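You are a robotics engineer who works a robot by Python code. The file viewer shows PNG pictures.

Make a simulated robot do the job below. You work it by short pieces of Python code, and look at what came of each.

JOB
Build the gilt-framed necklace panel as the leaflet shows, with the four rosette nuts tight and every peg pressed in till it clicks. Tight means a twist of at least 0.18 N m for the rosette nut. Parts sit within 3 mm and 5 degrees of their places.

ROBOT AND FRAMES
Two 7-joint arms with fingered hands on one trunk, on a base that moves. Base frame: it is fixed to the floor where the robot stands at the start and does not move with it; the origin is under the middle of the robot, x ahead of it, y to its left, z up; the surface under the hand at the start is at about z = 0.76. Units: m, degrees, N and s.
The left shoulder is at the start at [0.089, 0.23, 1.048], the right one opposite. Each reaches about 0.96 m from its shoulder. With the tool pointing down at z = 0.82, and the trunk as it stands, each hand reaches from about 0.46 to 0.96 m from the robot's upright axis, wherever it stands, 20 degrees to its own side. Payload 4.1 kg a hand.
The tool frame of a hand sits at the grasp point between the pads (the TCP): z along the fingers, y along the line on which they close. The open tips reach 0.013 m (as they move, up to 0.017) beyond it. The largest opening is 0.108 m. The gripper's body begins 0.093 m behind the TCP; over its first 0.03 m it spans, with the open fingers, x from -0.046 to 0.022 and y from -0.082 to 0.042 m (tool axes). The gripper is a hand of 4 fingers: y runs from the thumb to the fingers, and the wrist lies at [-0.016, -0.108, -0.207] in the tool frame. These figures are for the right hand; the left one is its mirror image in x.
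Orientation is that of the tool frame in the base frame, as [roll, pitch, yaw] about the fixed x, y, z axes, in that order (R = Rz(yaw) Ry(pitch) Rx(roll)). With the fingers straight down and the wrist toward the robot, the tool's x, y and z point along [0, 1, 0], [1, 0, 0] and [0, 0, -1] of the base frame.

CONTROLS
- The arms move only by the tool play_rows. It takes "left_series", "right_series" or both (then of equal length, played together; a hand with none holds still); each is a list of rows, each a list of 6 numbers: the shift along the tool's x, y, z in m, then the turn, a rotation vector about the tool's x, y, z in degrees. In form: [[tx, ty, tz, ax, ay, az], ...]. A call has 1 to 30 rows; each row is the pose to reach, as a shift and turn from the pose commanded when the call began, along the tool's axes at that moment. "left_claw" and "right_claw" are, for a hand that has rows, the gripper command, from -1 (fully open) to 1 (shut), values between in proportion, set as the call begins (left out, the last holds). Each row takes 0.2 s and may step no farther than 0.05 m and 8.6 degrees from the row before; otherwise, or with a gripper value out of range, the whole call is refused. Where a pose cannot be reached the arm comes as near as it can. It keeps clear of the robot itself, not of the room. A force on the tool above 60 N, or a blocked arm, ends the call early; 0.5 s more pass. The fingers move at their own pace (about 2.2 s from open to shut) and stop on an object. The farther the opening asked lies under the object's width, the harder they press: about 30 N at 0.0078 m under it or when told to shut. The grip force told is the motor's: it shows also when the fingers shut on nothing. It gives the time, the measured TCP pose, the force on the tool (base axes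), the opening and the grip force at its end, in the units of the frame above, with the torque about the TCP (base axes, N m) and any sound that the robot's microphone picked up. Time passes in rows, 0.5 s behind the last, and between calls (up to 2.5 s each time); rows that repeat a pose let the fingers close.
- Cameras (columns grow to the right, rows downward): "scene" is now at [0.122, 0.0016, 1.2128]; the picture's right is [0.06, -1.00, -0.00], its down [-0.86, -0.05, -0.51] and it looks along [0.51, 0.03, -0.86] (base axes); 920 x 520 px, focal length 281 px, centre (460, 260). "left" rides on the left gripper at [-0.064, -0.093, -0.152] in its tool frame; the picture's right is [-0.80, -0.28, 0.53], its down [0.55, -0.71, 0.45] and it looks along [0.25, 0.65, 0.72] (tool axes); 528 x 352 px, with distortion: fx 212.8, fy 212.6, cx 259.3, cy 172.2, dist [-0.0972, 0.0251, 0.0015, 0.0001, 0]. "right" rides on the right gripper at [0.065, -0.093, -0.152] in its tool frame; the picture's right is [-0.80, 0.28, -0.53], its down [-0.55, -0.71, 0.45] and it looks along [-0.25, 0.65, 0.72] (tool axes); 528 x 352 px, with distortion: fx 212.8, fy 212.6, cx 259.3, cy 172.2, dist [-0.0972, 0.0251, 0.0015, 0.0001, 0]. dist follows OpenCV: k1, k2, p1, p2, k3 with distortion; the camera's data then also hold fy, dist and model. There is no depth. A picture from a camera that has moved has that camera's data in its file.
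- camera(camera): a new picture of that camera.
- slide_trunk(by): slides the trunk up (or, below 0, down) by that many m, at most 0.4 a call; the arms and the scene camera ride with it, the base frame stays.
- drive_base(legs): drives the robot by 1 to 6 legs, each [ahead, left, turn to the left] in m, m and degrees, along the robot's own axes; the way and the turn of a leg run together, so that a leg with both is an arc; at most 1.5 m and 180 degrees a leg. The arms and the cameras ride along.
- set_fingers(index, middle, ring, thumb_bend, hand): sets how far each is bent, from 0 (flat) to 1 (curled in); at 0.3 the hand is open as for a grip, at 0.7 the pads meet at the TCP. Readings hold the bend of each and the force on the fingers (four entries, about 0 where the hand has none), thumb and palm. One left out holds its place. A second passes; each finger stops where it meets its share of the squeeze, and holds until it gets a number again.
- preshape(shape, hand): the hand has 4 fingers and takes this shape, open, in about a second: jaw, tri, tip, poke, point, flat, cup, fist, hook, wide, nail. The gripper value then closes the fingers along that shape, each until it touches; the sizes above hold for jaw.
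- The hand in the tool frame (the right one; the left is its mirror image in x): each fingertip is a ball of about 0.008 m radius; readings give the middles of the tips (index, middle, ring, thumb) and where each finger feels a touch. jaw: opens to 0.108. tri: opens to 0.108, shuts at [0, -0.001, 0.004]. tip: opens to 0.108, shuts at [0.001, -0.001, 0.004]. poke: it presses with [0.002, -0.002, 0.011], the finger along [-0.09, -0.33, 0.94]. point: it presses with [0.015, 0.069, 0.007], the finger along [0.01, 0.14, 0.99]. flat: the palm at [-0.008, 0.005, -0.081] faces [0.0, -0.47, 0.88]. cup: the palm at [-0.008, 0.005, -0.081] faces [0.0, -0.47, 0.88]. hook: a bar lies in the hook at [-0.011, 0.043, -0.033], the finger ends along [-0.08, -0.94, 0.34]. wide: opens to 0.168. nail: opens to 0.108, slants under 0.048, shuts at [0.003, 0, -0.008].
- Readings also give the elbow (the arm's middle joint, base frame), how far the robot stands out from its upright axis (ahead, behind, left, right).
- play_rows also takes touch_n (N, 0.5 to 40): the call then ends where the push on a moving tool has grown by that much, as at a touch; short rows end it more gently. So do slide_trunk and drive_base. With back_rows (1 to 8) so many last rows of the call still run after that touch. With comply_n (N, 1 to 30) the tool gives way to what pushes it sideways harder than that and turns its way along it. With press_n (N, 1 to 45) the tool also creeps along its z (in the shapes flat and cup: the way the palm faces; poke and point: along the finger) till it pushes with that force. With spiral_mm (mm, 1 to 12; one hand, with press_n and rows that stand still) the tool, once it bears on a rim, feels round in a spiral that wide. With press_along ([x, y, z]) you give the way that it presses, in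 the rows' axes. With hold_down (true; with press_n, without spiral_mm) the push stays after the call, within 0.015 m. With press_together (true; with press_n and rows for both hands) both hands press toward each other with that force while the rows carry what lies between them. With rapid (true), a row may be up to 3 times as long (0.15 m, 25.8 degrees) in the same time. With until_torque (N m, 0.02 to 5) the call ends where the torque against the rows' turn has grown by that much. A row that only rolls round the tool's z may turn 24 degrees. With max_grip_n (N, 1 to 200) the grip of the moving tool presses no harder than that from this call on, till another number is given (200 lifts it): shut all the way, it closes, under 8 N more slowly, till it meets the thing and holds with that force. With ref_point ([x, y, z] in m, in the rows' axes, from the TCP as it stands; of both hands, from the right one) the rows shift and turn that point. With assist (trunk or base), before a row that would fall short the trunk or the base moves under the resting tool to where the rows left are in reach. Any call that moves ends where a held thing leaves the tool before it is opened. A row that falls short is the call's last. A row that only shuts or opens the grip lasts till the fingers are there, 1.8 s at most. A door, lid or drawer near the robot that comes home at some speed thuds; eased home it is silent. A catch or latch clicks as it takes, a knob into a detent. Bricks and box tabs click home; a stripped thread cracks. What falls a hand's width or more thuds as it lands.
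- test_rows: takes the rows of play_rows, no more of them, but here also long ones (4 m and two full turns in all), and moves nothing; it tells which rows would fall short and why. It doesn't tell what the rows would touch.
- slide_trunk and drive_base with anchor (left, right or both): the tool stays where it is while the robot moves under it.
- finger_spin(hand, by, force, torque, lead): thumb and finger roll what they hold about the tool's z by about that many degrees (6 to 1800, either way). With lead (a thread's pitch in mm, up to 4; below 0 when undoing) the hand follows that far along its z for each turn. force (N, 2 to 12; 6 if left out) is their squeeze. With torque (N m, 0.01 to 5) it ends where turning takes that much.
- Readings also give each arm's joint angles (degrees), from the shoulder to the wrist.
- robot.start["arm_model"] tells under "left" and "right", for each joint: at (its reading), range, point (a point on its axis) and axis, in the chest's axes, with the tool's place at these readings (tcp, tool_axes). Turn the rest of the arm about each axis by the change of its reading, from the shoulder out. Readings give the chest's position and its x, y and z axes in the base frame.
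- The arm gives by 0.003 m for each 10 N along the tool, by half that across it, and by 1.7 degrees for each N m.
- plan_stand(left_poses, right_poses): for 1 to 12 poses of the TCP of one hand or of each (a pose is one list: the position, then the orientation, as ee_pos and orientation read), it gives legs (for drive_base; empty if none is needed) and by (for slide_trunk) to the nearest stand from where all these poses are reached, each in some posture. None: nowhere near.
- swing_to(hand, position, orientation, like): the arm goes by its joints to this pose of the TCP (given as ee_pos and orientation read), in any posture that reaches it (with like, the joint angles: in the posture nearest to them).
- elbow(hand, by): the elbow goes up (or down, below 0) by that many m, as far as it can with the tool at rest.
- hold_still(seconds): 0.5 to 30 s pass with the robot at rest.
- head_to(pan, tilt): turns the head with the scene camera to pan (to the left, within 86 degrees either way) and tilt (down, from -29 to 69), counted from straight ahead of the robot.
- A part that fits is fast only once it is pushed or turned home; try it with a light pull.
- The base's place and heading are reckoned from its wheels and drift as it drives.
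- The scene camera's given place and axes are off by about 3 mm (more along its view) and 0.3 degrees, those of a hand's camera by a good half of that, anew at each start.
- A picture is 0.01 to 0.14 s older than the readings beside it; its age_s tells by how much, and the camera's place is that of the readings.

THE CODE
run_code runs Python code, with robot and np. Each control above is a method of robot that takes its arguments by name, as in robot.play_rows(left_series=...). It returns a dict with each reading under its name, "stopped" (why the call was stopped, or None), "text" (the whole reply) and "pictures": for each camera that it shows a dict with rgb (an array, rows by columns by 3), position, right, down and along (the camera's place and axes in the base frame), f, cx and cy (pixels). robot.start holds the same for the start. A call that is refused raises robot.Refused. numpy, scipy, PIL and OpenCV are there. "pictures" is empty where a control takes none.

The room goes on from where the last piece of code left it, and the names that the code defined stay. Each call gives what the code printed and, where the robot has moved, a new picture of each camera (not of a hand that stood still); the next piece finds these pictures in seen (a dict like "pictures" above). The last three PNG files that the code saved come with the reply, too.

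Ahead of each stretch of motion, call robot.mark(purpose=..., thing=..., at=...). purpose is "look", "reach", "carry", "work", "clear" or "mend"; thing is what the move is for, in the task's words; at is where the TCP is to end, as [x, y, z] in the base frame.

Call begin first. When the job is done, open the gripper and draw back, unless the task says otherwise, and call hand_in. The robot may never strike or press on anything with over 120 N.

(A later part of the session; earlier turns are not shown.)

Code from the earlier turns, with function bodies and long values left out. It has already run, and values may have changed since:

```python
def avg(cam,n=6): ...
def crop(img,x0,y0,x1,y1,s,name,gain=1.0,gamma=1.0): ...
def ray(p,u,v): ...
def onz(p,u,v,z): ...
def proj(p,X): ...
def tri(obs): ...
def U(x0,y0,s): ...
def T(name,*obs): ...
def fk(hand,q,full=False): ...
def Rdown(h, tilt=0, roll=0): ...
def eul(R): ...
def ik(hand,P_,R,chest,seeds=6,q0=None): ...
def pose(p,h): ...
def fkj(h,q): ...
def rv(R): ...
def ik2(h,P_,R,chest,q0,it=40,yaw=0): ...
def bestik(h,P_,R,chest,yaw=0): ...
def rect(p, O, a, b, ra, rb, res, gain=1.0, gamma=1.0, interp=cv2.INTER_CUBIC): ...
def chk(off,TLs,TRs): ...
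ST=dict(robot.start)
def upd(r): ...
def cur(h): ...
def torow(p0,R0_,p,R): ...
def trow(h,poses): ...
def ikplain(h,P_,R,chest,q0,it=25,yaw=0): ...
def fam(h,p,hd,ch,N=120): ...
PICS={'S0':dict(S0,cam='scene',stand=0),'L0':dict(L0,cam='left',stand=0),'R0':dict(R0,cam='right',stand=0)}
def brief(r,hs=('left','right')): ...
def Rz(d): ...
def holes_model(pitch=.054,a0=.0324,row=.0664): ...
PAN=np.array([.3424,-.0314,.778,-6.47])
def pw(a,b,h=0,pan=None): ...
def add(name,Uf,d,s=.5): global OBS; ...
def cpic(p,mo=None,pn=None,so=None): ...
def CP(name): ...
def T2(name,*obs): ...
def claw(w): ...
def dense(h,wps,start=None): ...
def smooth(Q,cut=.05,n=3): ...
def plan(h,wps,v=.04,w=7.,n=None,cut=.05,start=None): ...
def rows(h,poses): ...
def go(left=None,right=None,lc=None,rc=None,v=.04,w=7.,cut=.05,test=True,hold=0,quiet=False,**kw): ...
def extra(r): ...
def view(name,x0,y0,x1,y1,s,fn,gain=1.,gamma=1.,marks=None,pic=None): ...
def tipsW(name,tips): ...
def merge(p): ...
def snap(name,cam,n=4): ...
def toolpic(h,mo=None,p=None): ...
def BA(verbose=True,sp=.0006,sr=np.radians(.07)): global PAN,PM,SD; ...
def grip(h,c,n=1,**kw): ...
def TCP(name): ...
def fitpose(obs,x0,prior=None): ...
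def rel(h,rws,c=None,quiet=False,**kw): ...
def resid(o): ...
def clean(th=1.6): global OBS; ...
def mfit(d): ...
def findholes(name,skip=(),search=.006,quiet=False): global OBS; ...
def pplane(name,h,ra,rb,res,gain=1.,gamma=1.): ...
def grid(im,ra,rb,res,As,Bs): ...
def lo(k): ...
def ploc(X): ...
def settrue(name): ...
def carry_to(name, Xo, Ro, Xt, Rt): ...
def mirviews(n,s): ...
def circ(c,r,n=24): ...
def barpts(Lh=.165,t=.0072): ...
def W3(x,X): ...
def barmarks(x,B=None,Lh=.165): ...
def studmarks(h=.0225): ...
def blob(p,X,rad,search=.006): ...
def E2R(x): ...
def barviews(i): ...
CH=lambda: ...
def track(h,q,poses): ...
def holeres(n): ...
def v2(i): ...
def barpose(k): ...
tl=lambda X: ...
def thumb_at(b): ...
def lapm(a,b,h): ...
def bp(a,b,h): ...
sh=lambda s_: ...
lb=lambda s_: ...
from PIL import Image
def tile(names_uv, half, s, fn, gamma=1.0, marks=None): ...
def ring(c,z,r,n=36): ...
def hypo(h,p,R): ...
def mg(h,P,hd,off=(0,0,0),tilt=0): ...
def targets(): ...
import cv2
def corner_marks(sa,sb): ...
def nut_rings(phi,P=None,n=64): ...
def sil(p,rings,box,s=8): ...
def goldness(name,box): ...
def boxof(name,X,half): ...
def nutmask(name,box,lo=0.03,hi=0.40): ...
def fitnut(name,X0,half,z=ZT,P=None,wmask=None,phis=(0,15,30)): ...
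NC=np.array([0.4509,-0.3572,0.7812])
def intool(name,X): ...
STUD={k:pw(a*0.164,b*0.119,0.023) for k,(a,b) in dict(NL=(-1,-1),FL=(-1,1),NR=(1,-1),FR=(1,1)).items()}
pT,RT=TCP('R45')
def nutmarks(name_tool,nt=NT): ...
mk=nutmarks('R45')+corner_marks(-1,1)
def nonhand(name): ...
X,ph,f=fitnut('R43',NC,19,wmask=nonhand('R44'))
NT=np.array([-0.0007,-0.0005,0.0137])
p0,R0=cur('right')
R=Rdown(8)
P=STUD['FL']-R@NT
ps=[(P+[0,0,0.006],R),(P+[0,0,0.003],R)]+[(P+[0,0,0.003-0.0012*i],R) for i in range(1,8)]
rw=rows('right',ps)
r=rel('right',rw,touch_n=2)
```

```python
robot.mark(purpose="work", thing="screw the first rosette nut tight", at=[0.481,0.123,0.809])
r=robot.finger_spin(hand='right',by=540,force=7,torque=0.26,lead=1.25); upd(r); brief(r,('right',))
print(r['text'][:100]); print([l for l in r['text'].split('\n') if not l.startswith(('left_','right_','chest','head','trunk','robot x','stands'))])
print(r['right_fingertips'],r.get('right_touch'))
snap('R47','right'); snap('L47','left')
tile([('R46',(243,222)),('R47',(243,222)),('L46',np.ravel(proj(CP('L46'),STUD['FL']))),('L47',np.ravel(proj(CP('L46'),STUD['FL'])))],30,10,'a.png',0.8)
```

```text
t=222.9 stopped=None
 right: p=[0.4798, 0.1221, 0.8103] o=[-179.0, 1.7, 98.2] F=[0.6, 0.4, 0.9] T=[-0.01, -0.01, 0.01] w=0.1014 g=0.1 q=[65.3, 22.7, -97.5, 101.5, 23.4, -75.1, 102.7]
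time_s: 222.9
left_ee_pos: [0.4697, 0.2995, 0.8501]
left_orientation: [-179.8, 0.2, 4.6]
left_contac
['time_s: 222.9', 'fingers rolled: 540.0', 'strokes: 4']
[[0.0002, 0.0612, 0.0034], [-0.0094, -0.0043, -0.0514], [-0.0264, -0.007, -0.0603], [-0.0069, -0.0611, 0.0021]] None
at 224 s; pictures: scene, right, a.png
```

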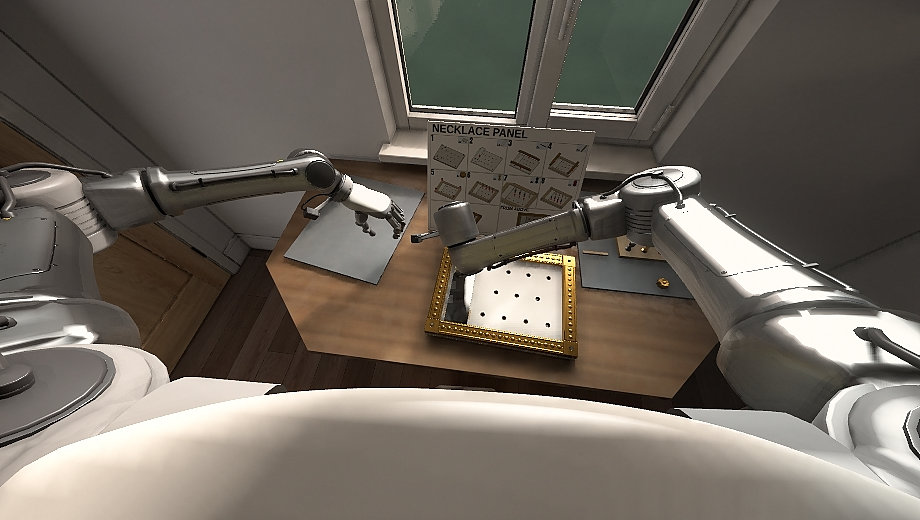

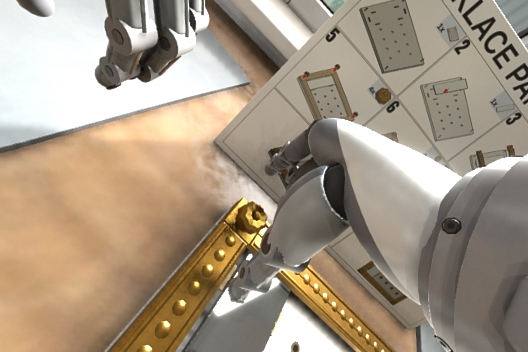

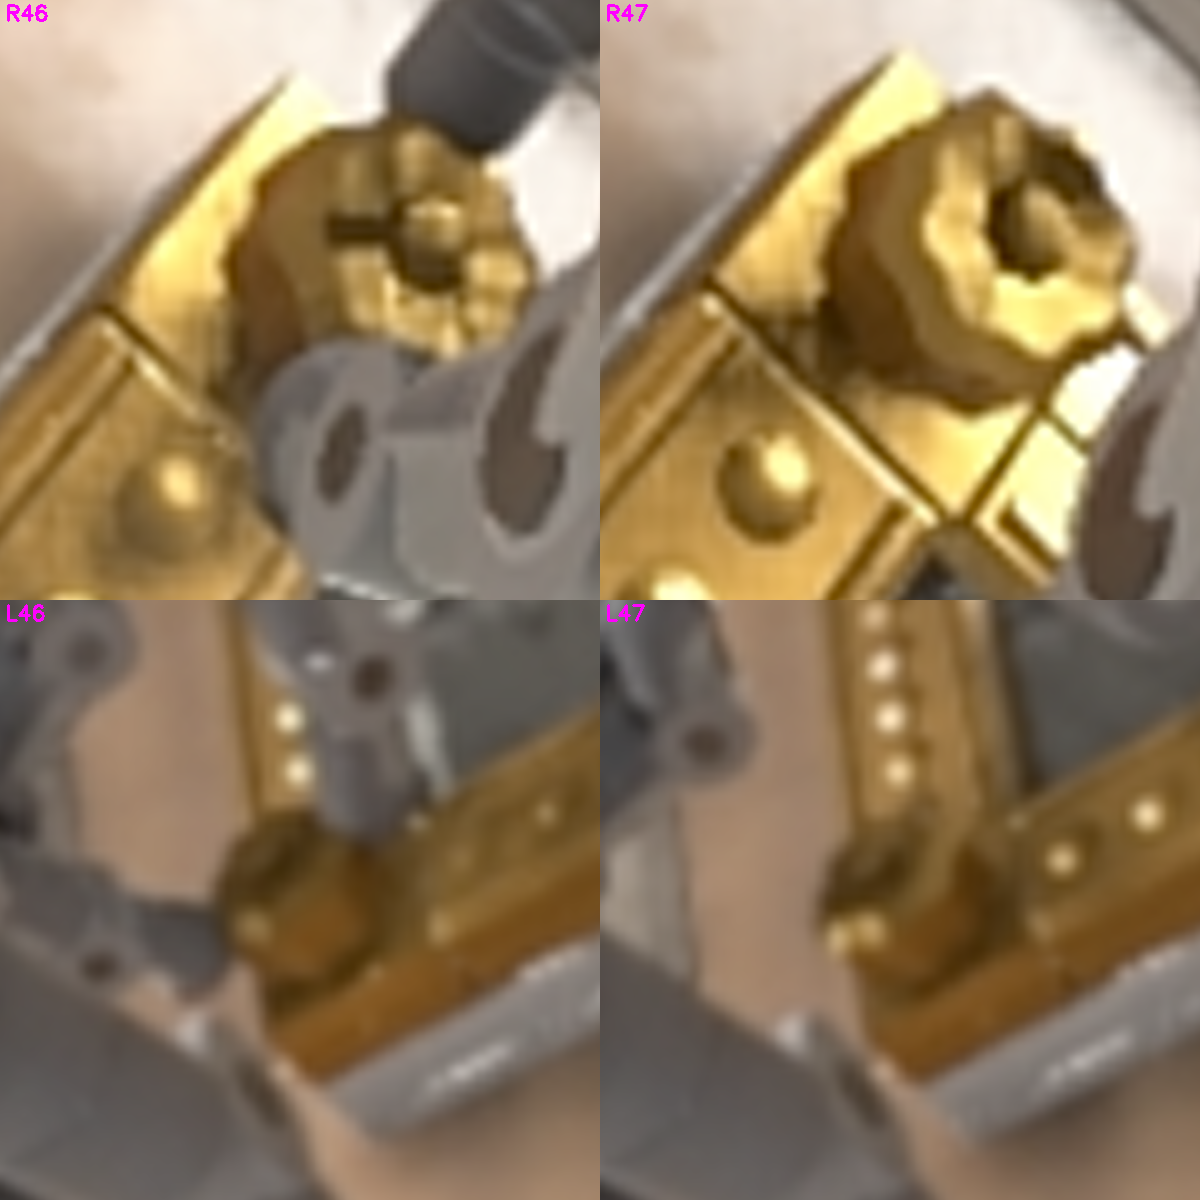

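```python
print(r['text'])
snap('S47','scene')
d=np.abs(np.asarray(PICS['S47']['rgb'],float)-np.asarray(PICS['S45']['rgb'],float)).sum(2)
Image.fromarray(np.clip(d[100:400,250:760]*2,0,255).astype(np.uint8)).resize((1020,600)).save('b.png')
d=np.abs(np.asarray(PICS['L47']['rgb'],float)-np.asarray(PICS['L46']['rgb'],float)).sum(2)
Image.fromarray(np.clip(d*3,0,255).astype(np.uint8)).resize((1056,704)).save('c.png')
view('R47',215,185,285,255,14,'a.png',gamma=0.9)
```

```text
time_s: 222.9
left_ee_pos: [0.4697, 0.2995, 0.8501]
left_orientation: [-179.8, 0.2, 4.6]
left_contact_force: [-0.5, 0.4, 0.0]
left_mean force: [-0.01, -0.11, 0.11]
left_wrist_torque: [-0.03, -0.01, -0.01]
left_width: 0.0475
left_finger_force: 0.1
left_shape: jaw
left_bend: [0.53, 0.53, 0.53, 0.52]
left_finger forces: [0.0, 0.1, 0.0, 0.0, 0.0, 0.1]
left_fingertips: [[-0.0077, 0.0307, 0.0041], [0.0097, 0.0309, 0.004], [0.0281, 0.0327, 0.0001], [0.0031, -0.0305, 0.0032]]
left_joint angles: [52.0, 65.4, -71.1, 106.9, 100.9, -44.0, -47.0]
left_elbow: [0.2216, 0.5971, 1.1942]
right_ee_pos: [0.4798, 0.1221, 0.8103]
right_orientation: [-179.0, 1.7, 98.2]
right_contact_force: [0.6, 0.4, 0.9]
right_mean force: [-0.02, -0.03, -0.1]
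right_wrist_torque: [-0.01, -0.01, 0.01]
right_width: 0.1014
right_finger_force: 0.1
right_shape: tip
right_bend: [0.31, 0.93, 0.95, 0.31]
right_finger forces: [0.1, 0.0, 0.0, 0.0, 0.0, 0.0]
right_fingertips: [[0.0002, 0.0612, 0.0034], [-0.0094, -0.0043, -0.0514], [-0.0264, -0.007, -0.0603], [-0.0069, -0.0611, 0.0021]]
right_joint angles: [65.3, 22.7, -97.5, 101.5, 23.4, -75.1, 102.7]
right_elbow: [0.3482, -0.2317, 1.1195]
trunk travel left (down, up): [-0.769, 0.171]
robot x, y, heading: [-0.0892, 0.0621, -0.1]
stands out: [0.641, 0.289, 0.614, 0.355]
chest position: [-0.0856, 0.0613, 1.2624]
chest axes: [[1.0, 0.0014, -0.0042], [-0.0014, 1.0, -0.0014], [0.0042, 0.0014, 1.0]]
head pan, tilt: [3.2, 58.9]
fingers rolled: 540.0
strokes: 4
at 227 s; pictures: b.png, c.png, a.png
```

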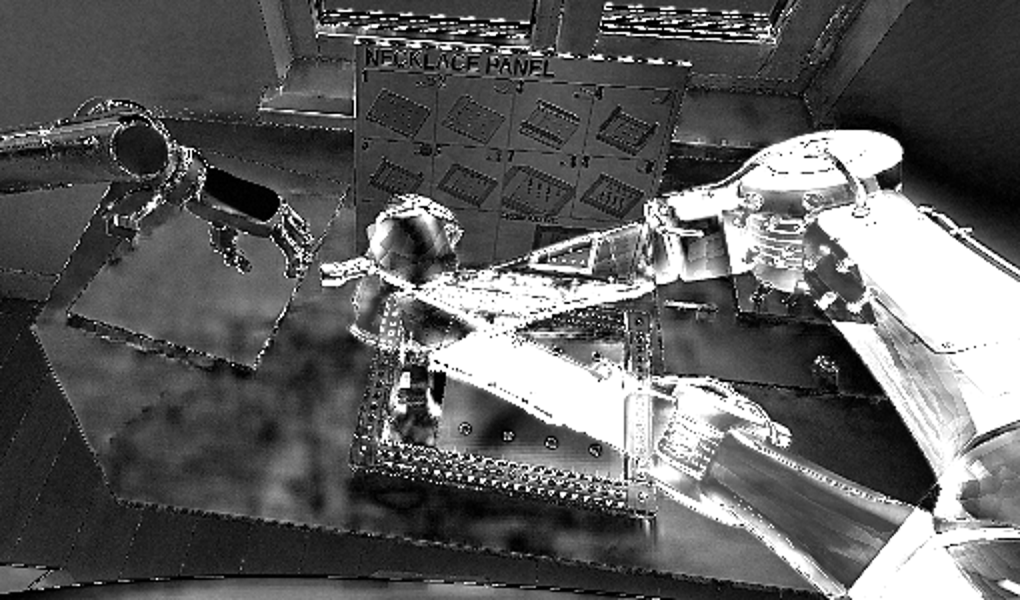

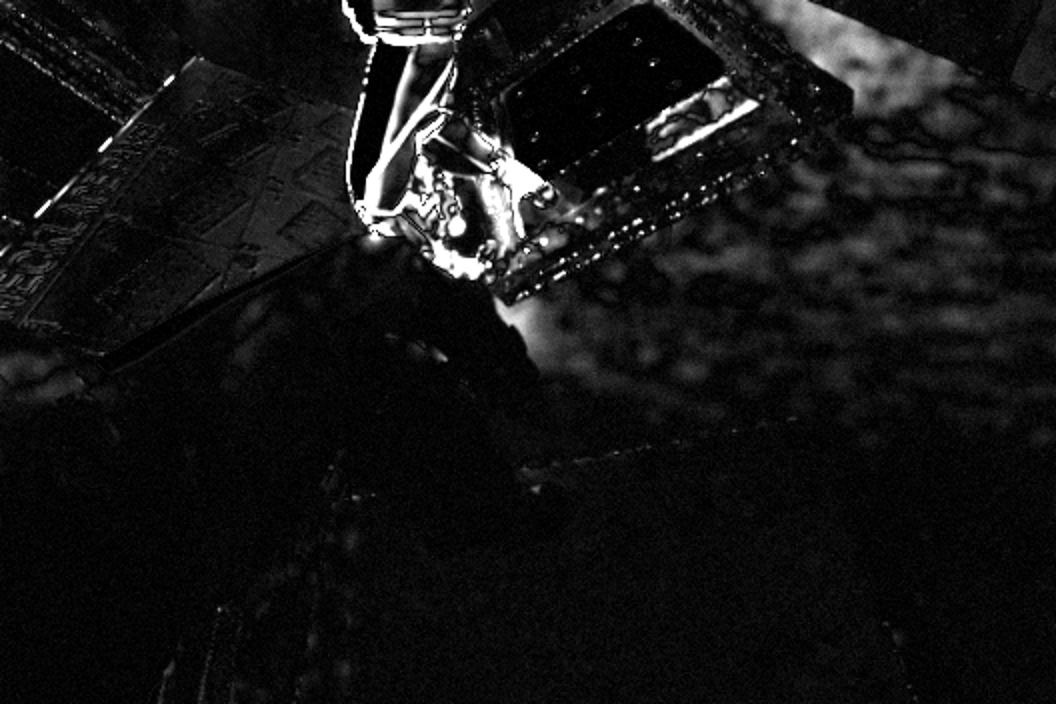

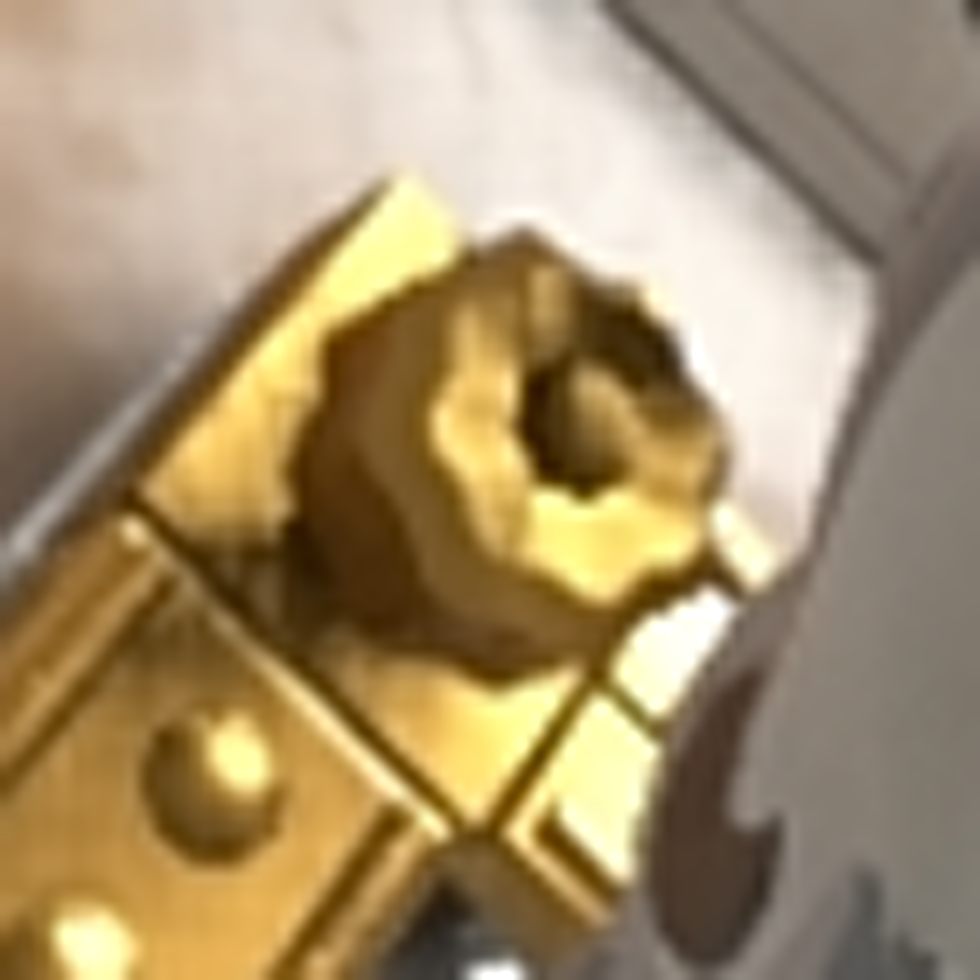

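```python
def spin(**kw):
    t0=ST['time_s']
    r=robot.finger_spin(hand='right',**kw); upd(r); brief(r,('right',))
    print('dt',round(r['time_s']-t0,1),[l for l in r['text'].split('\n') if not l.startswith(('left_','right_','chest','head','trunk','robot x','stands','time_s'))])
    print(r['right_fingertips'],r.get('right_touch'))
    return r
r=spin(by=270,force=6,torque=0.07,lead=1.0)
snap('R48','right',n=2); snap('L48','left',n=2)
tile([('R47',(243,222)),('R48',(243,222)),('L47',np.ravel(proj(CP('L46'),STUD['FL']))),('L48',np.ravel(proj(CP('L46'),STUD['FL'])))],30,10,'a.png',0.8)
```

```text
t=275.8 stopped=None
 right: p=[0.4801, 0.1215, 0.8088] o=[-178.1, 0.1, -157.5] F=[0.7, -0.2, -0.3] T=[-0.01, 0.02, -0.03] w=0.0803 g=0.0 q=[94.3, 15.1, -141.9, 75.8, 26.2, 30.7, 49.9]
dt 52.9 ['fingers rolled: 270.0', 'strokes: 3']
[[-0.0008, 0.0493, 0.0041], [-0.0094, -0.0043, -0.0514], [-0.028, -0.0081, -0.0599], [-0.0063, -0.0505, 0.0012]] None
at 276 s; pictures: scene, right, a.png
```

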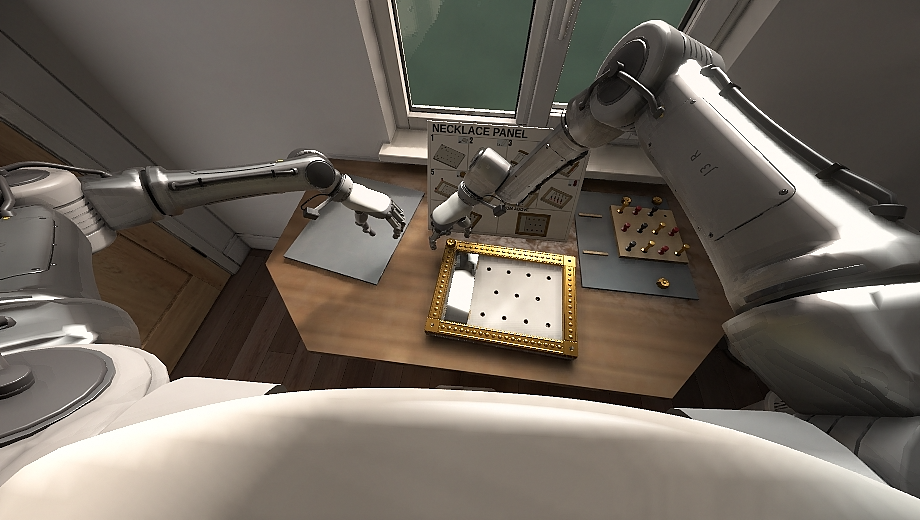

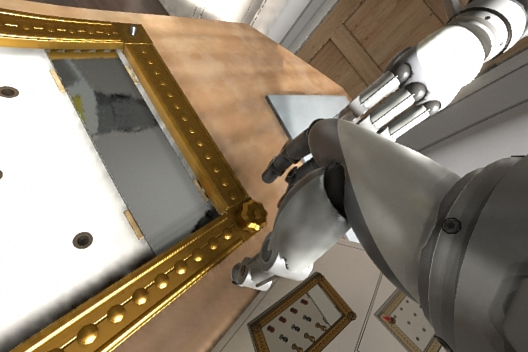

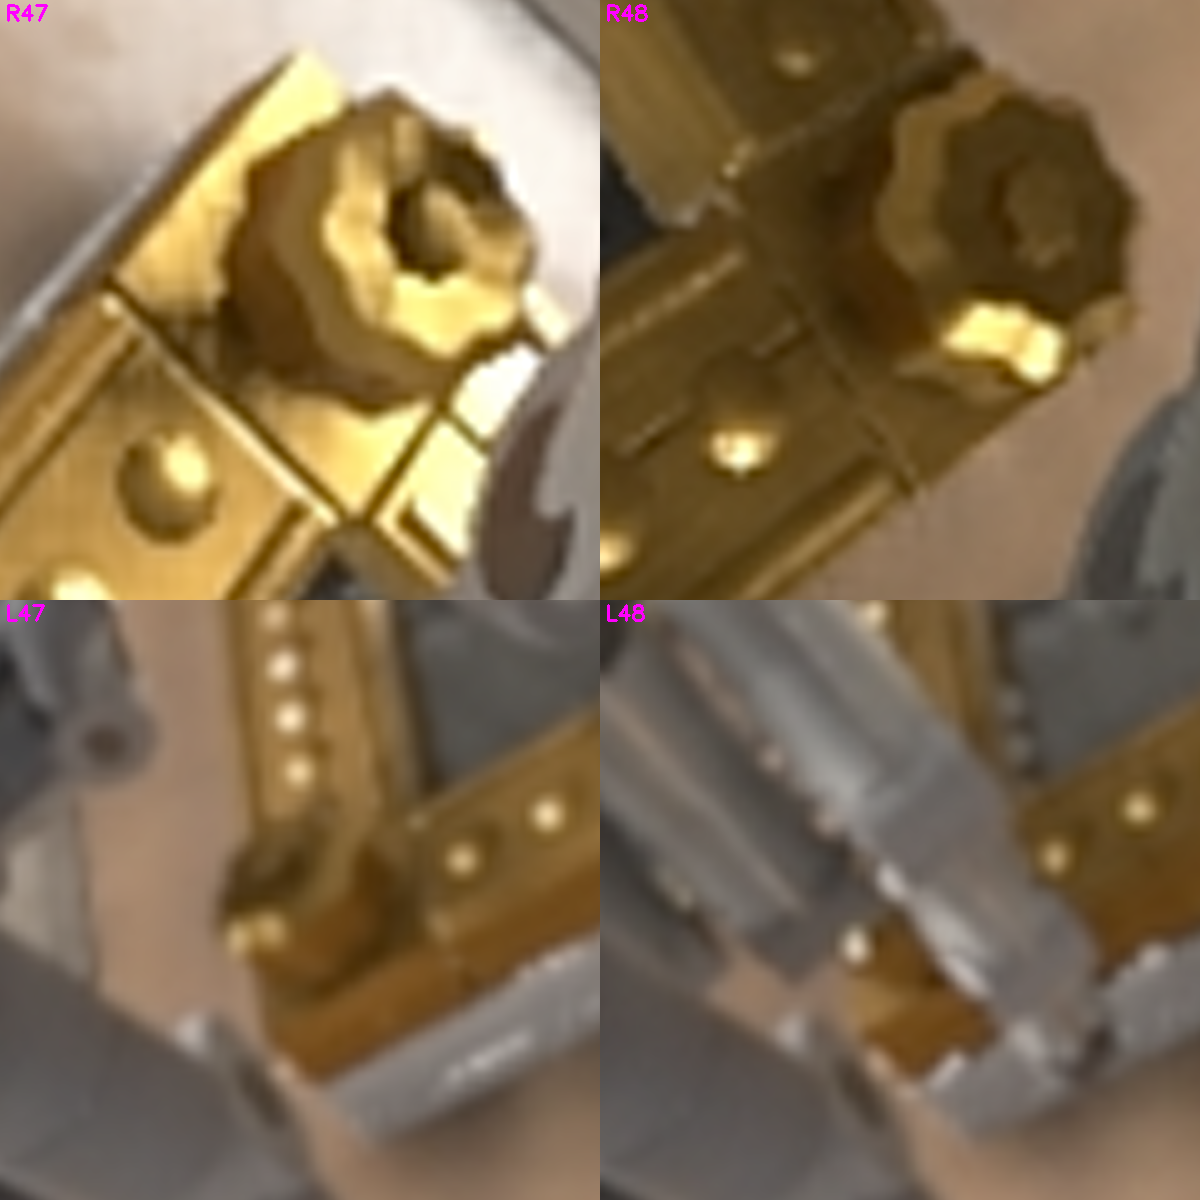

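```python
print(ST["right joints allow a turn about the tool's z of"])
snap('S48','scene',n=2)
for n in ('R48','R47','R46','S48','L48'): findholes(n,quiet=True)
BA(False); print(PAN)
for n in ('R48','R47','R46','S48','L48'): holeres(n)
def nutmodel_marks(k,h,phi):
    c=pw(*( {'NL':(-0.164,-0.119),'FL':(-0.164,0.119),'NR':(0.164,-0.119),'FR':(0.164,0.119)}[k]),h)
    rs=nut_rings(phi,n=48)
    return [(rs[0]+c,(0,255,0)),(rs[1]+c,(0,255,255)),(rs[2]+c,(255,0,255)),([c+[0,0,0.0135]],(255,0,0))]
def axis_h(name,k,uv):
    p=CP(name); hs=np.linspace(0.010,0.040,301)
    e=[np.linalg.norm(np.ravel(proj(p,STUD[k]+[0,0,h-0.023]))-uv) for h in hs]
    i=int(np.argmin(e)); return round(hs[i]*1000,1),round(e[i],2)
print(axis_h('R48','FL',(256.7,213.0)),axis_h('R47','FL',(256.8,215.4)),axis_h('R46','FL',(256.5,216.5)))
for n in ('R46','R47','R48'): print(n,TCP(n)[0],intool(n,STUD['FL']))
tile([('R48',(250,218)),('R47',(250,218))],26,13,'a.png',0.7,marks=corner_marks(-1,1)+nutmodel_marks('FL',0.0165,0)[2:])
```

```text
[50.0, -240.0]
[ 0.3427 -0.0262  0.7807 -6.7435]
R48 1 [0.02 0.01]
R47 0 
R46 0 
S48 11 [0. 0.]
L48 11 [-0.    0.01]
(np.float64(30.1), np.float64(0.01)) (np.float64(31.7), np.float64(1.72)) (np.float64(33.6), np.float64(0.82))
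R46 [0.4811 0.123  0.814 ] [-0.0002 -0.0009  0.0104]
R47 [0.4802 0.1218 0.8111] [0.0011 0.0003 0.0074]
R48 [0.4813 0.1219 0.8092] [0.0007 0.0013 0.0056]
at 276 s; pictures: a.png
```

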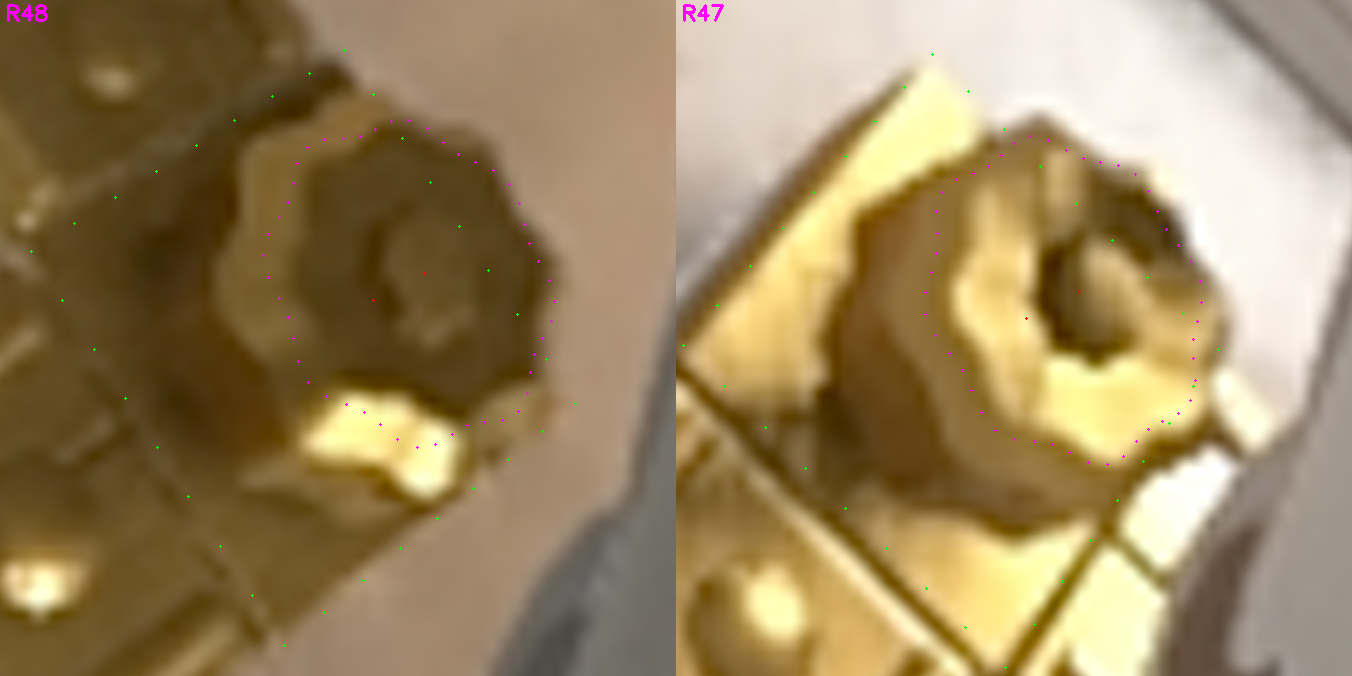

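```python
for a in (90,120,140,160):
    t=robot.test_rows(right_series=[[0,0,0,0,0,x] for x in np.arange(10,a+1,10)])
    print(a,t['text'][:400])
q=np.array(ST['right_joint angles'])
for hd in range(112,-50,-20):
    o=ik2('right',np.array([0.480,0.123,0.81]),Rdown(hd),CH(),q); q=o[0]; print(hd,np.round(q),round(o[1],4))
```

```text
90 every row is in reach
right fingertips at the last pose, as now bent (base frame): [[0.527, 0.141, 0.805], [0.48, 0.114, 0.86], [0.483, 0.096, 0.87], [0.437, 0.098, 0.807]]
120 every row is in reach
right fingertips at the last pose, as now bent (base frame): [[0.53, 0.115, 0.806], [0.475, 0.115, 0.86], [0.468, 0.098, 0.869], [0.43, 0.123, 0.806]]
140 every row is in reach
right fingertips at the last pose, as now bent (base frame): [[0.525, 0.099, 0.806], [0.472, 0.118, 0.86], [0.46, 0.104, 0.869], [0.434, 0.14, 0.806]]
160 every row is in reach
right fingertips at the last pose, as now bent (base frame): [[0.514, 0.085, 0.806], [0.471, 0.121, 0.86], [0.454, 0.112, 0.869], [0.443, 0.155, 0.805]]
112 [  75.   24. -108.   63.  -34.   41.   87.] 0.0
92 [  73.   28. -103.   71.  -51.   29.  115.] 0.0
72 [  85.   27. -126.   85.  -18.   -1.  113.] 0.0
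52 [  69.   31. -103.  101.   26.  -37.   67.] 0.0
32 [ 52.  27. -83. 102.  20. -62.  68.] 0.0
12 [ 47.  20. -78. 101.  12. -79.  80.] 0.0
-8 [ 44.  14. -74.  96.   8. -93.  92.] 0.0
-28 [  40.    4.  -67.   88.    1. -105.  100.] 0.0
-48 [  32.  -11.  -49.   74.  -19. -110.   99.] 0.0
at 276 s; pictures: scene
```

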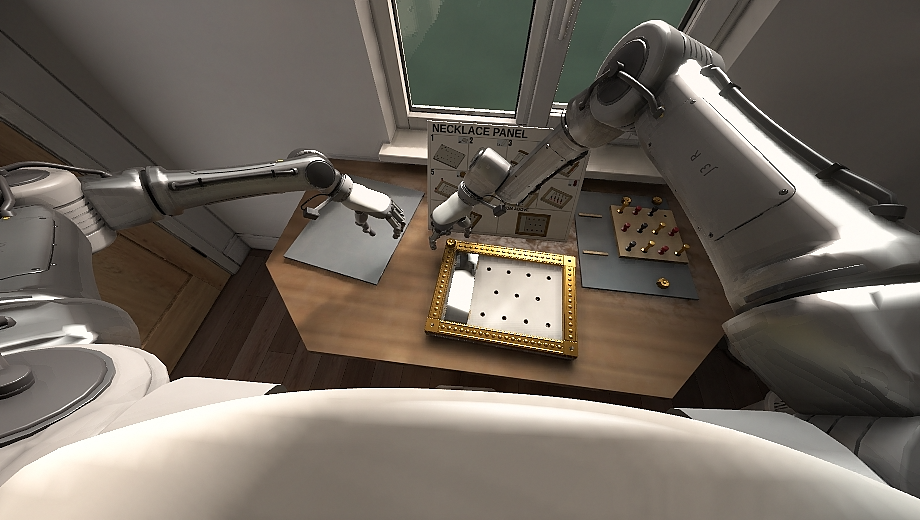

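```python
def ease(a,step):
    n=int(np.ceil(abs(a)/step))+1
    w=np.ones(n); w[0]=w[-1]=0.5
    return np.cumsum(w)/w.sum()*a
def stroke(a,grip=9,step=9,ut=0.15,dz=0.0,pre=2):
    th=ease(a,step)
    rw=[[0]*6]*pre+[[0,0,dz*x/a,0,0,float(x)] for x in th]
    t0=ST['time_s']; h0=heading('right')
    r=robot.play_rows(right_series=rw,right_claw=1.0,max_grip_n=grip,until_torque=ut); upd(r)
    rep(r,t0,h0); return r
def heading(h):
    R=cur(h)[1]; return float(np.degrees(np.arctan2(R[1,1],R[0,1])))
def rep(r,t0,h0):
    print('dt %.1f hd %.1f->%.1f'%(r['time_s']-t0,h0,heading('right')),'p',r['right_ee_pos'],'o',r['right_orientation'][:2],'F',r['right_contact_force'],'T',r['right_wrist_torque'],'w',r['right_width'],r['right_finger forces'],'q',np.round(r['right_joint angles']).tolist())
    print('   touch',r.get('right_touch'),'|',r['stopped'],[l for l in r['text'].split('\n') if 'sound' in l or 'heard' in l])
settrue('R48'); p0,R0=cur('right')
R=Rdown(112); P=np.array([STUD['FL'][0],STUD['FL'][1],0.8098])-R@np.array([-0.0003,-0.0005,0])
r=rel('right',rows('right',[((p0+P)/2,R),(P,R),(P,R)]),c=claw(0.036),quiet=True)
r=stroke(120)
```

```text
dt 4.8 hd 111.8->-8.3 p [0.481, 0.1224, 0.8086] o [-180.0, -0.3] F [2.9, 0.3, -0.1] T [0.02, -0.03, 0.02] w 0.021 [9.4, 0.0, 0.1, 0.0, 6.1, 0.1] q [63.0, 19.0, -95.0, 100.0, 24.0, -86.0, 115.0]
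   touch [[-0.001, 0.0129, 0.0055], None, None, [-0.0006, -0.0146, 0.0034]] | None []
at 282 s; pictures: scene, right
```

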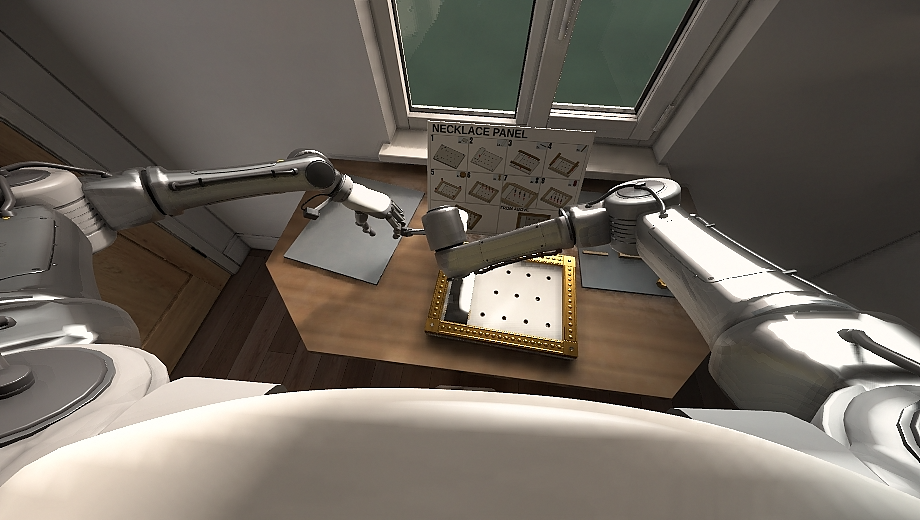

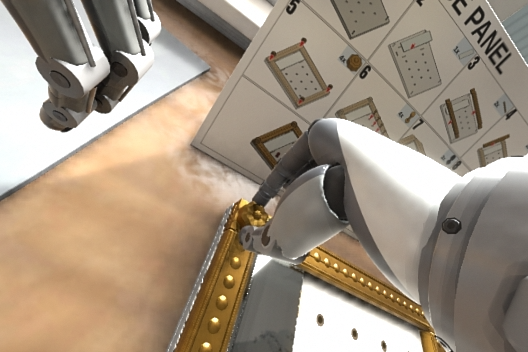

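```python
def back(a,shift=(0,0,0),w=0.036,step=15):
    th=ease(-a,step)
    rw=[[0]*6]+[[shift[0]*x/-a,shift[1]*x/-a,shift[2]*x/-a,0,0,float(x)] for x in th]
    t0=ST['time_s']; h0=heading('right')
    r=robot.play_rows(right_series=rw,right_claw=claw(w)); upd(r); rep(r,t0,h0); return r
r=back(120,shift=(0,0.0004,-0.0003))
r=stroke(120)
if not r['stopped'] and abs(r['right_wrist_torque'][2])<0.08:
    r=back(120)
    r=stroke(120)
```

```text
dt 3.3 hd -8.3->111.9 p [0.4808, 0.1229, 0.8089] o [179.9, 0.4] F [0.7, 0.4, 0.4] T [0.02, 0.0, 0.0] w 0.0363 [0.0, 0.0, 0.0, 0.0, 0.0, 0.0] q [93.0, 17.0, -140.0, 76.0, 24.0, 31.0, 50.0]
   touch None | None []
dt 4.7 hd 111.9->-8.1 p [0.4811, 0.1228, 0.8087] o [-180.0, -0.4] F [1.7, 2.0, -0.3] T [-0.02, 0.02, 0.0] w 0.0232 [8.4, 0.1, 0.0, 0.1, 6.1, 0.0] q [64.0, 19.0, -96.0, 100.0, 25.0, -85.0, 116.0]
   touch [[0.0011, 0.013, 0.0044], None, None, [-0.0003, -0.0129, 0.0028]] | None []
dt 3.3 hd -8.1->111.9 p [0.479, 0.1237, 0.8105] o [-179.7, 0.2] F [-1.2, 0.5, 0.2] T [-0.02, 0.02, 0.0] w 0.0343 [0.0, 0.1, 0.0, 0.0, 0.0, 0.1] q [92.0, 17.0, -139.0, 75.0, 22.0, 31.0, 52.0]
   touch None | None []
dt 4.3 hd 111.9->-8.1 p [0.4792, 0.1219, 0.8107] o [179.9, 0.0] F [-0.2, -1.5, -0.3] T [0.04, 0.0, 0.02] w 0.0205 [8.6, 0.0, 0.0, 0.1, 8.5, 0.1] q [64.0, 19.0, -96.0, 100.0, 25.0, -86.0, 116.0]
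   touch [[-0.0007, 0.0139, 0.0035], None, None, [-0.0005, -0.0134, 0.0031]] | None []
at 297 s; pictures: scene
```

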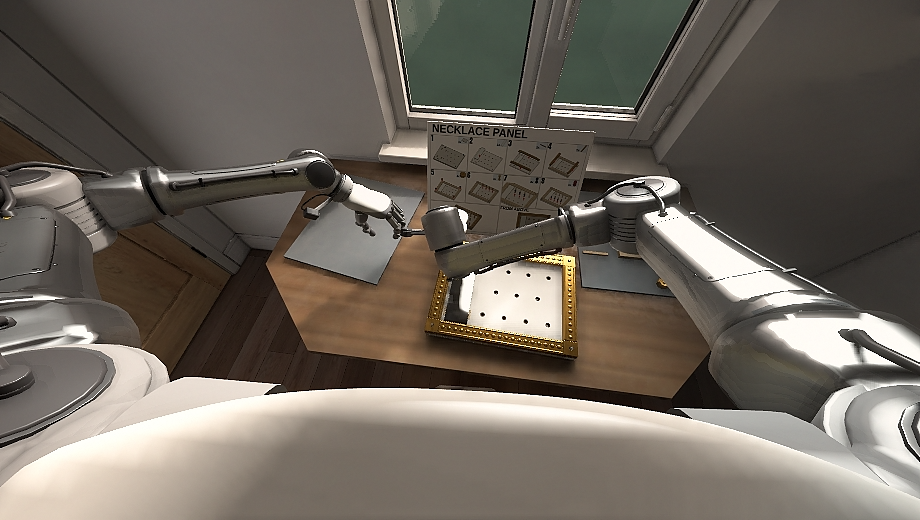

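```python
snap('R49','right',n=2); snap('L49','left',n=2)
findholes('R49',quiet=True); findholes('L49',quiet=True); BA(False); holeres('R49'); holeres('L49'); print(TCP('R49')[0],intool('R49',STUD['FL']))
tile([('R46',(250,218)),('R49',(250,218)),('L46',np.ravel(proj(CP('L46'),STUD['FL']))),('L49',np.ravel(proj(CP('L46'),STUD['FL'])))],26,12,'a.png',0.8,marks=corner_marks(-1,1)+nutmodel_marks('FL',0.0148,0)[3:])
```

```text
R49 2 [-0.03  0.  ]
L49 10 [0.   0.01]
[0.4796 0.1222 0.81  ] [0.0005 0.0005 0.0063]
at 297 s; pictures: a.png
```

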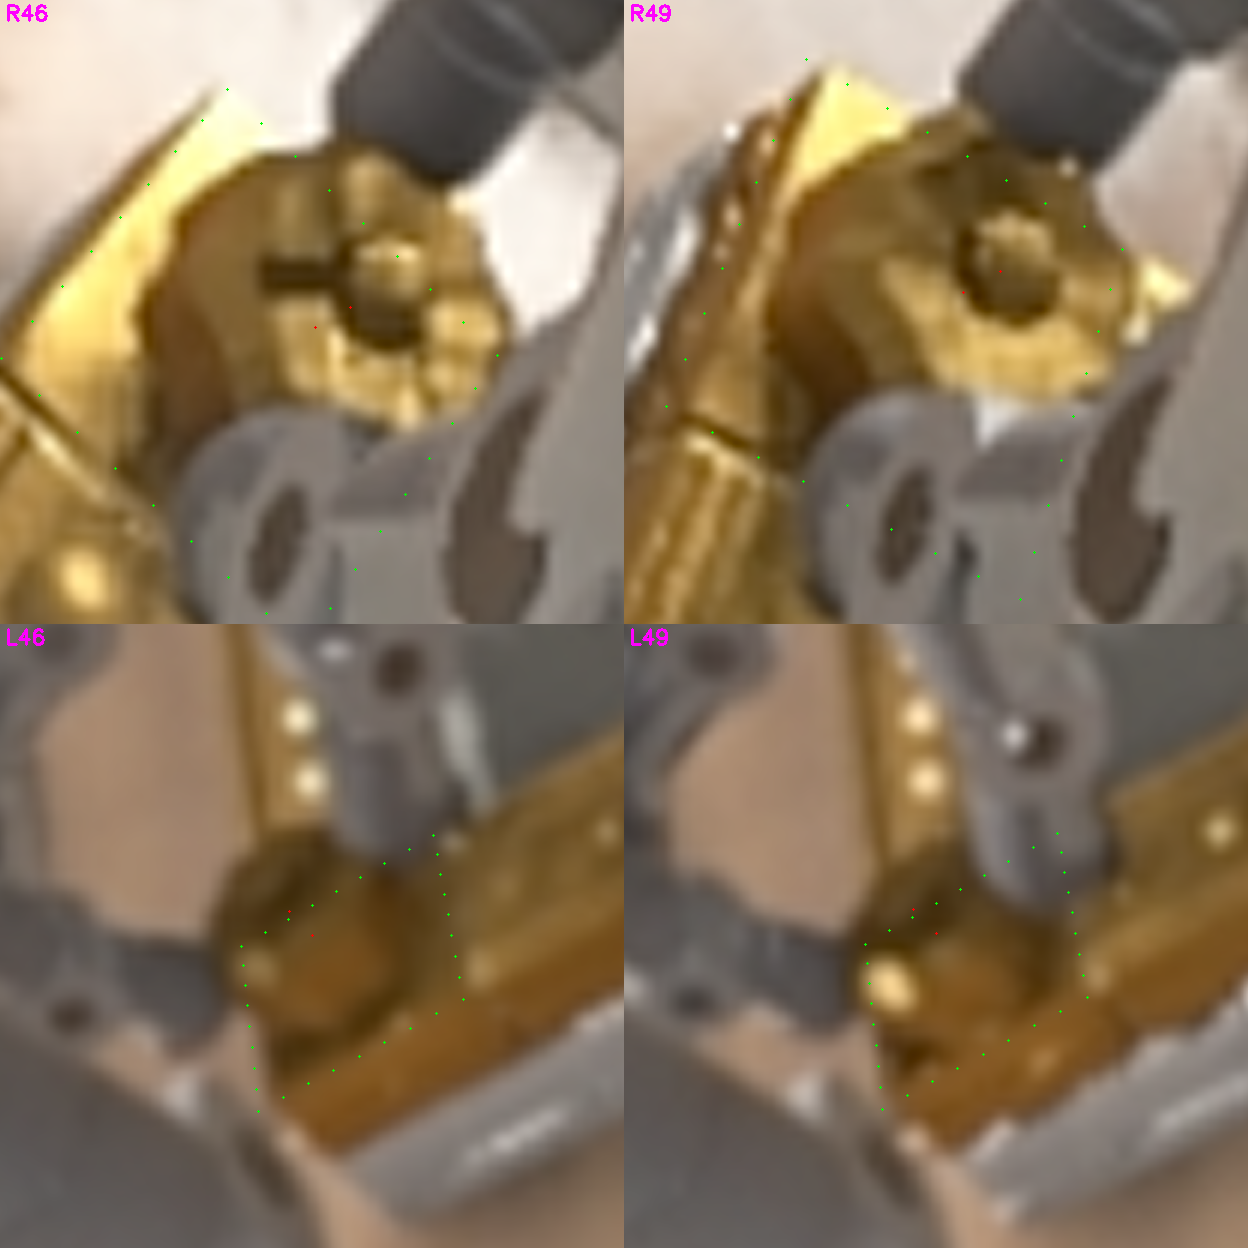

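```python
tot=1170
for i in range(4):
    r=back(120)
    h0=heading('right'); r=stroke(120); tot+=h0-heading('right')
    if r['stopped'] or abs(r['right_wrist_torque'][2])>0.08: break
print(tot)
```

```text
dt 3.5 hd -8.1->111.9 p [0.4783, 0.1215, 0.8104] o [179.9, 0.0] F [-0.5, -0.3, 0.0] T [0.01, -0.01, 0.01] w 0.0345 [0.0, 0.0, 0.0, 0.0, 0.0, 0.1] q [92.0, 17.0, -139.0, 76.0, 23.0, 31.0, 51.0]
   touch None | None []
dt 4.5 hd 111.9->-8.2 p [0.4797, 0.1221, 0.8101] o [179.9, -0.1] F [3.5, 0.6, 0.1] T [-0.02, 0.0, 0.04] w 0.019 [9.6, 0.0, 0.1, 0.0, 7.0, 0.0] q [64.0, 19.0, -96.0, 100.0, 25.0, -85.0, 116.0]
   touch [[0.0011, 0.0126, 0.0044], None, None, [-0.0015, -0.0136, 0.0029]] | None []
dt 3.7 hd -8.2->111.8 p [0.4795, 0.1231, 0.8111] o [179.7, -0.1] F [0.0, 0.2, -1.1] T [0.0, 0.05, -0.01] w 0.0368 [0.0, 0.0, 0.0, 0.1, 0.1, 0.1] q [92.0, 17.0, -138.0, 75.0, 22.0, 31.0, 52.0]
   touch None | None []
dt 4.4 hd 111.8->13.2 p [0.4793, 0.1229, 0.8096] o [-179.8, -0.1] F [0.9, 0.5, -0.5] T [0.0, -0.01, 0.09] w 0.0231 [9.5, 0.0, 0.1, 0.0, 8.3, 0.0] q [67.0, 25.0, -100.0, 102.0, 21.0, -69.0, 102.0]
   touch [[-0.0009, 0.0135, 0.0045], None, None, [0.0011, -0.0143, 0.0033]] | stopped in row 15 (right hand): the torque grew by the amount asked; the commanded pose is now the measured one []
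1388.699301862628
at 313 s; pictures: scene, right
```

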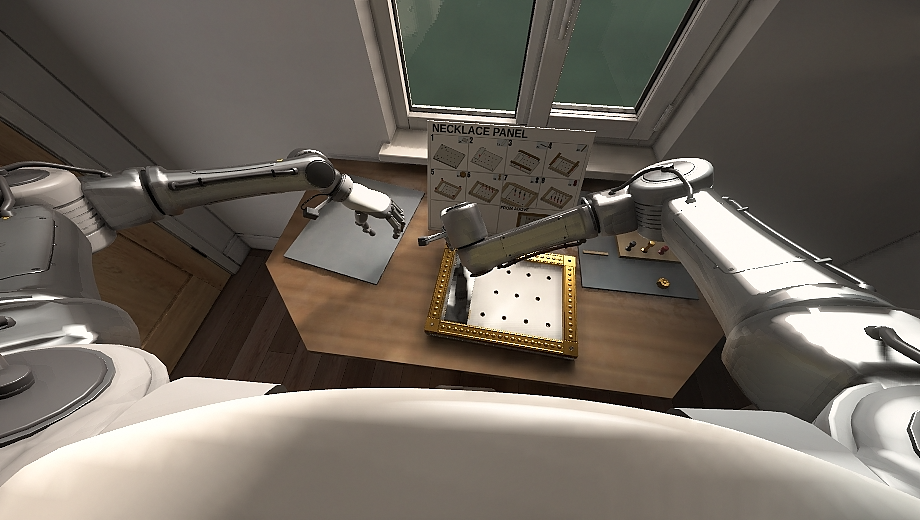

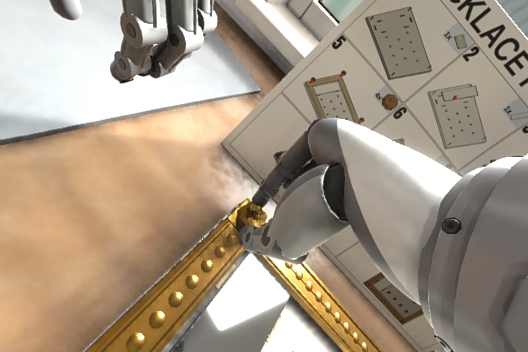

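```python
snap('R50','right',n=2)
def tighten(a,ut,grip=20,step=2.0):
    n=int(round(a/step))
    rw=[[0]*6]*2+[[0,0,0,0,0,step*(i+1)] for i in range(n)]
    t0=ST['time_s']; h0=heading('right')
    r=robot.play_rows(right_series=rw,right_claw=1.0,max_grip_n=grip,until_torque=ut); upd(r)
    rep(r,t0,h0); print('   tips',r['right_fingertips'][0],r['right_fingertips'][3]); return r
r=tighten(24,0.17)
snap('R51','right',n=2)
tile([('R50',(250,218)),('R51',(250,218))],26,12,'a.png',0.8)
```

```text
dt 2.6 hd 13.2->5.4 p [0.4793, 0.1225, 0.8094] o [-179.8, -0.5] F [-0.2, 0.7, 0.1] T [0.05, -0.03, 0.2] w 0.0211 [19.3, 0.0, 0.1, 0.0, 18.9, 0.0] q [66.0, 23.0, -99.0, 102.0, 22.0, -74.0, 108.0]
   touch [[-0.0008, 0.0126, 0.0036], None, None, [0.0016, -0.0142, 0.0031]] | stopped in row 7 (right hand): the torque grew by the amount asked; the commanded pose is now the measured one []
   tips [0.0012, 0.0168, 0.0045] [-0.0012, -0.0193, 0.0026]
at 316 s; pictures: scene, right, a.png
```

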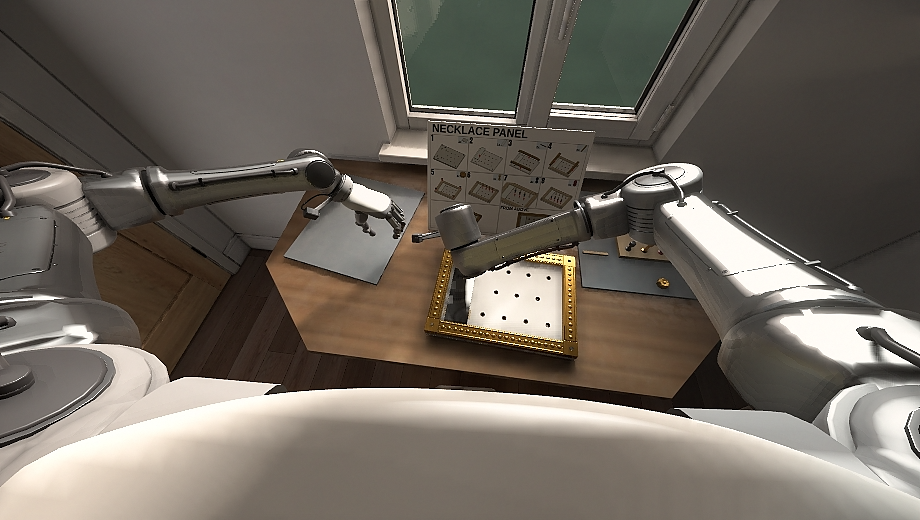

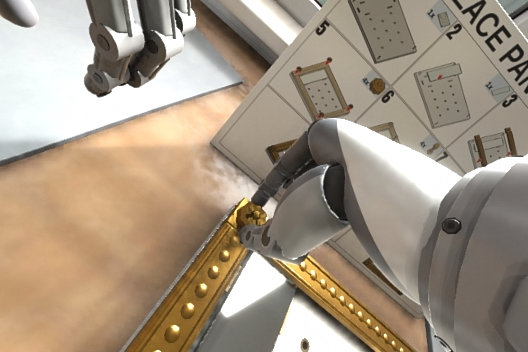

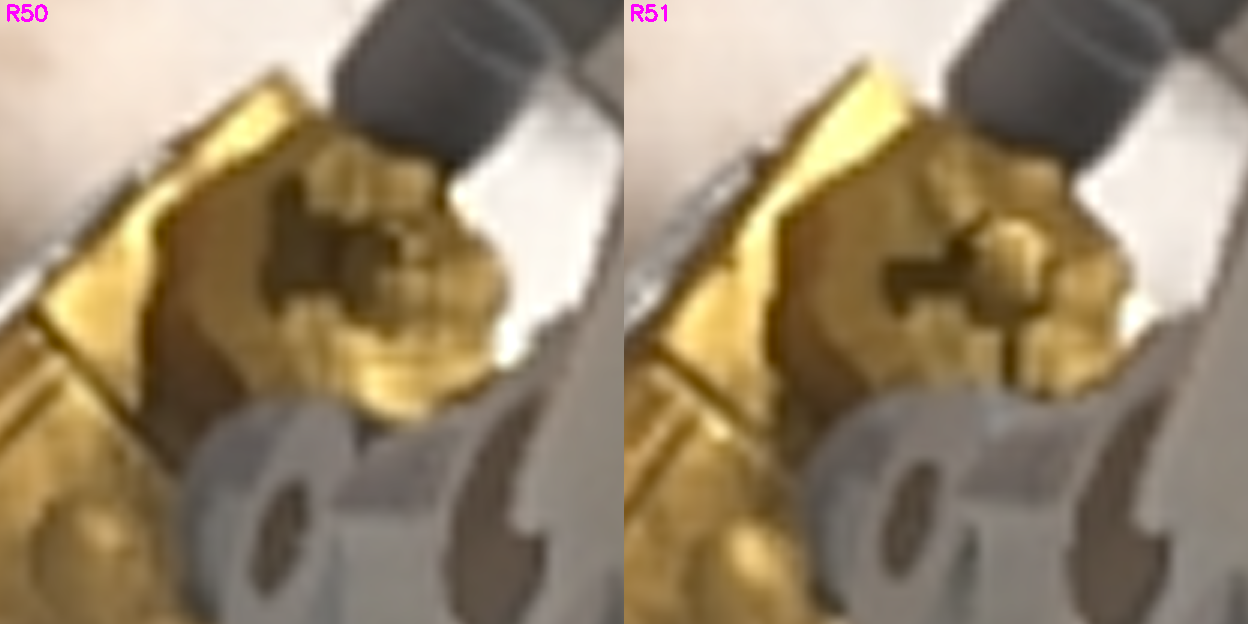

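```python
t0=ST['time_s']; h0=heading('right')
r=robot.play_rows(right_series=[[0,0,0,0,0,1.5],[0,0,0,0,0,3.0]],until_torque=0.12); upd(r); rep(r,t0,h0)
```

```text
dt 0.9 hd 5.4->2.2 p [0.4794, 0.1225, 0.8095] o [-179.8, -0.5] F [0.9, 0.1, 0.0] T [0.02, 0.0, 0.26] w 0.0207 [20.1, 0.0, 0.1, 0.0, 19.7, 0.1] q [65.0, 22.0, -98.0, 102.0, 23.0, -77.0, 110.0]
   touch [[0.0004, 0.0134, 0.0042], None, None, [0.0005, -0.0136, 0.0025]] | None []
at 317 s; pictures: scene, right
```

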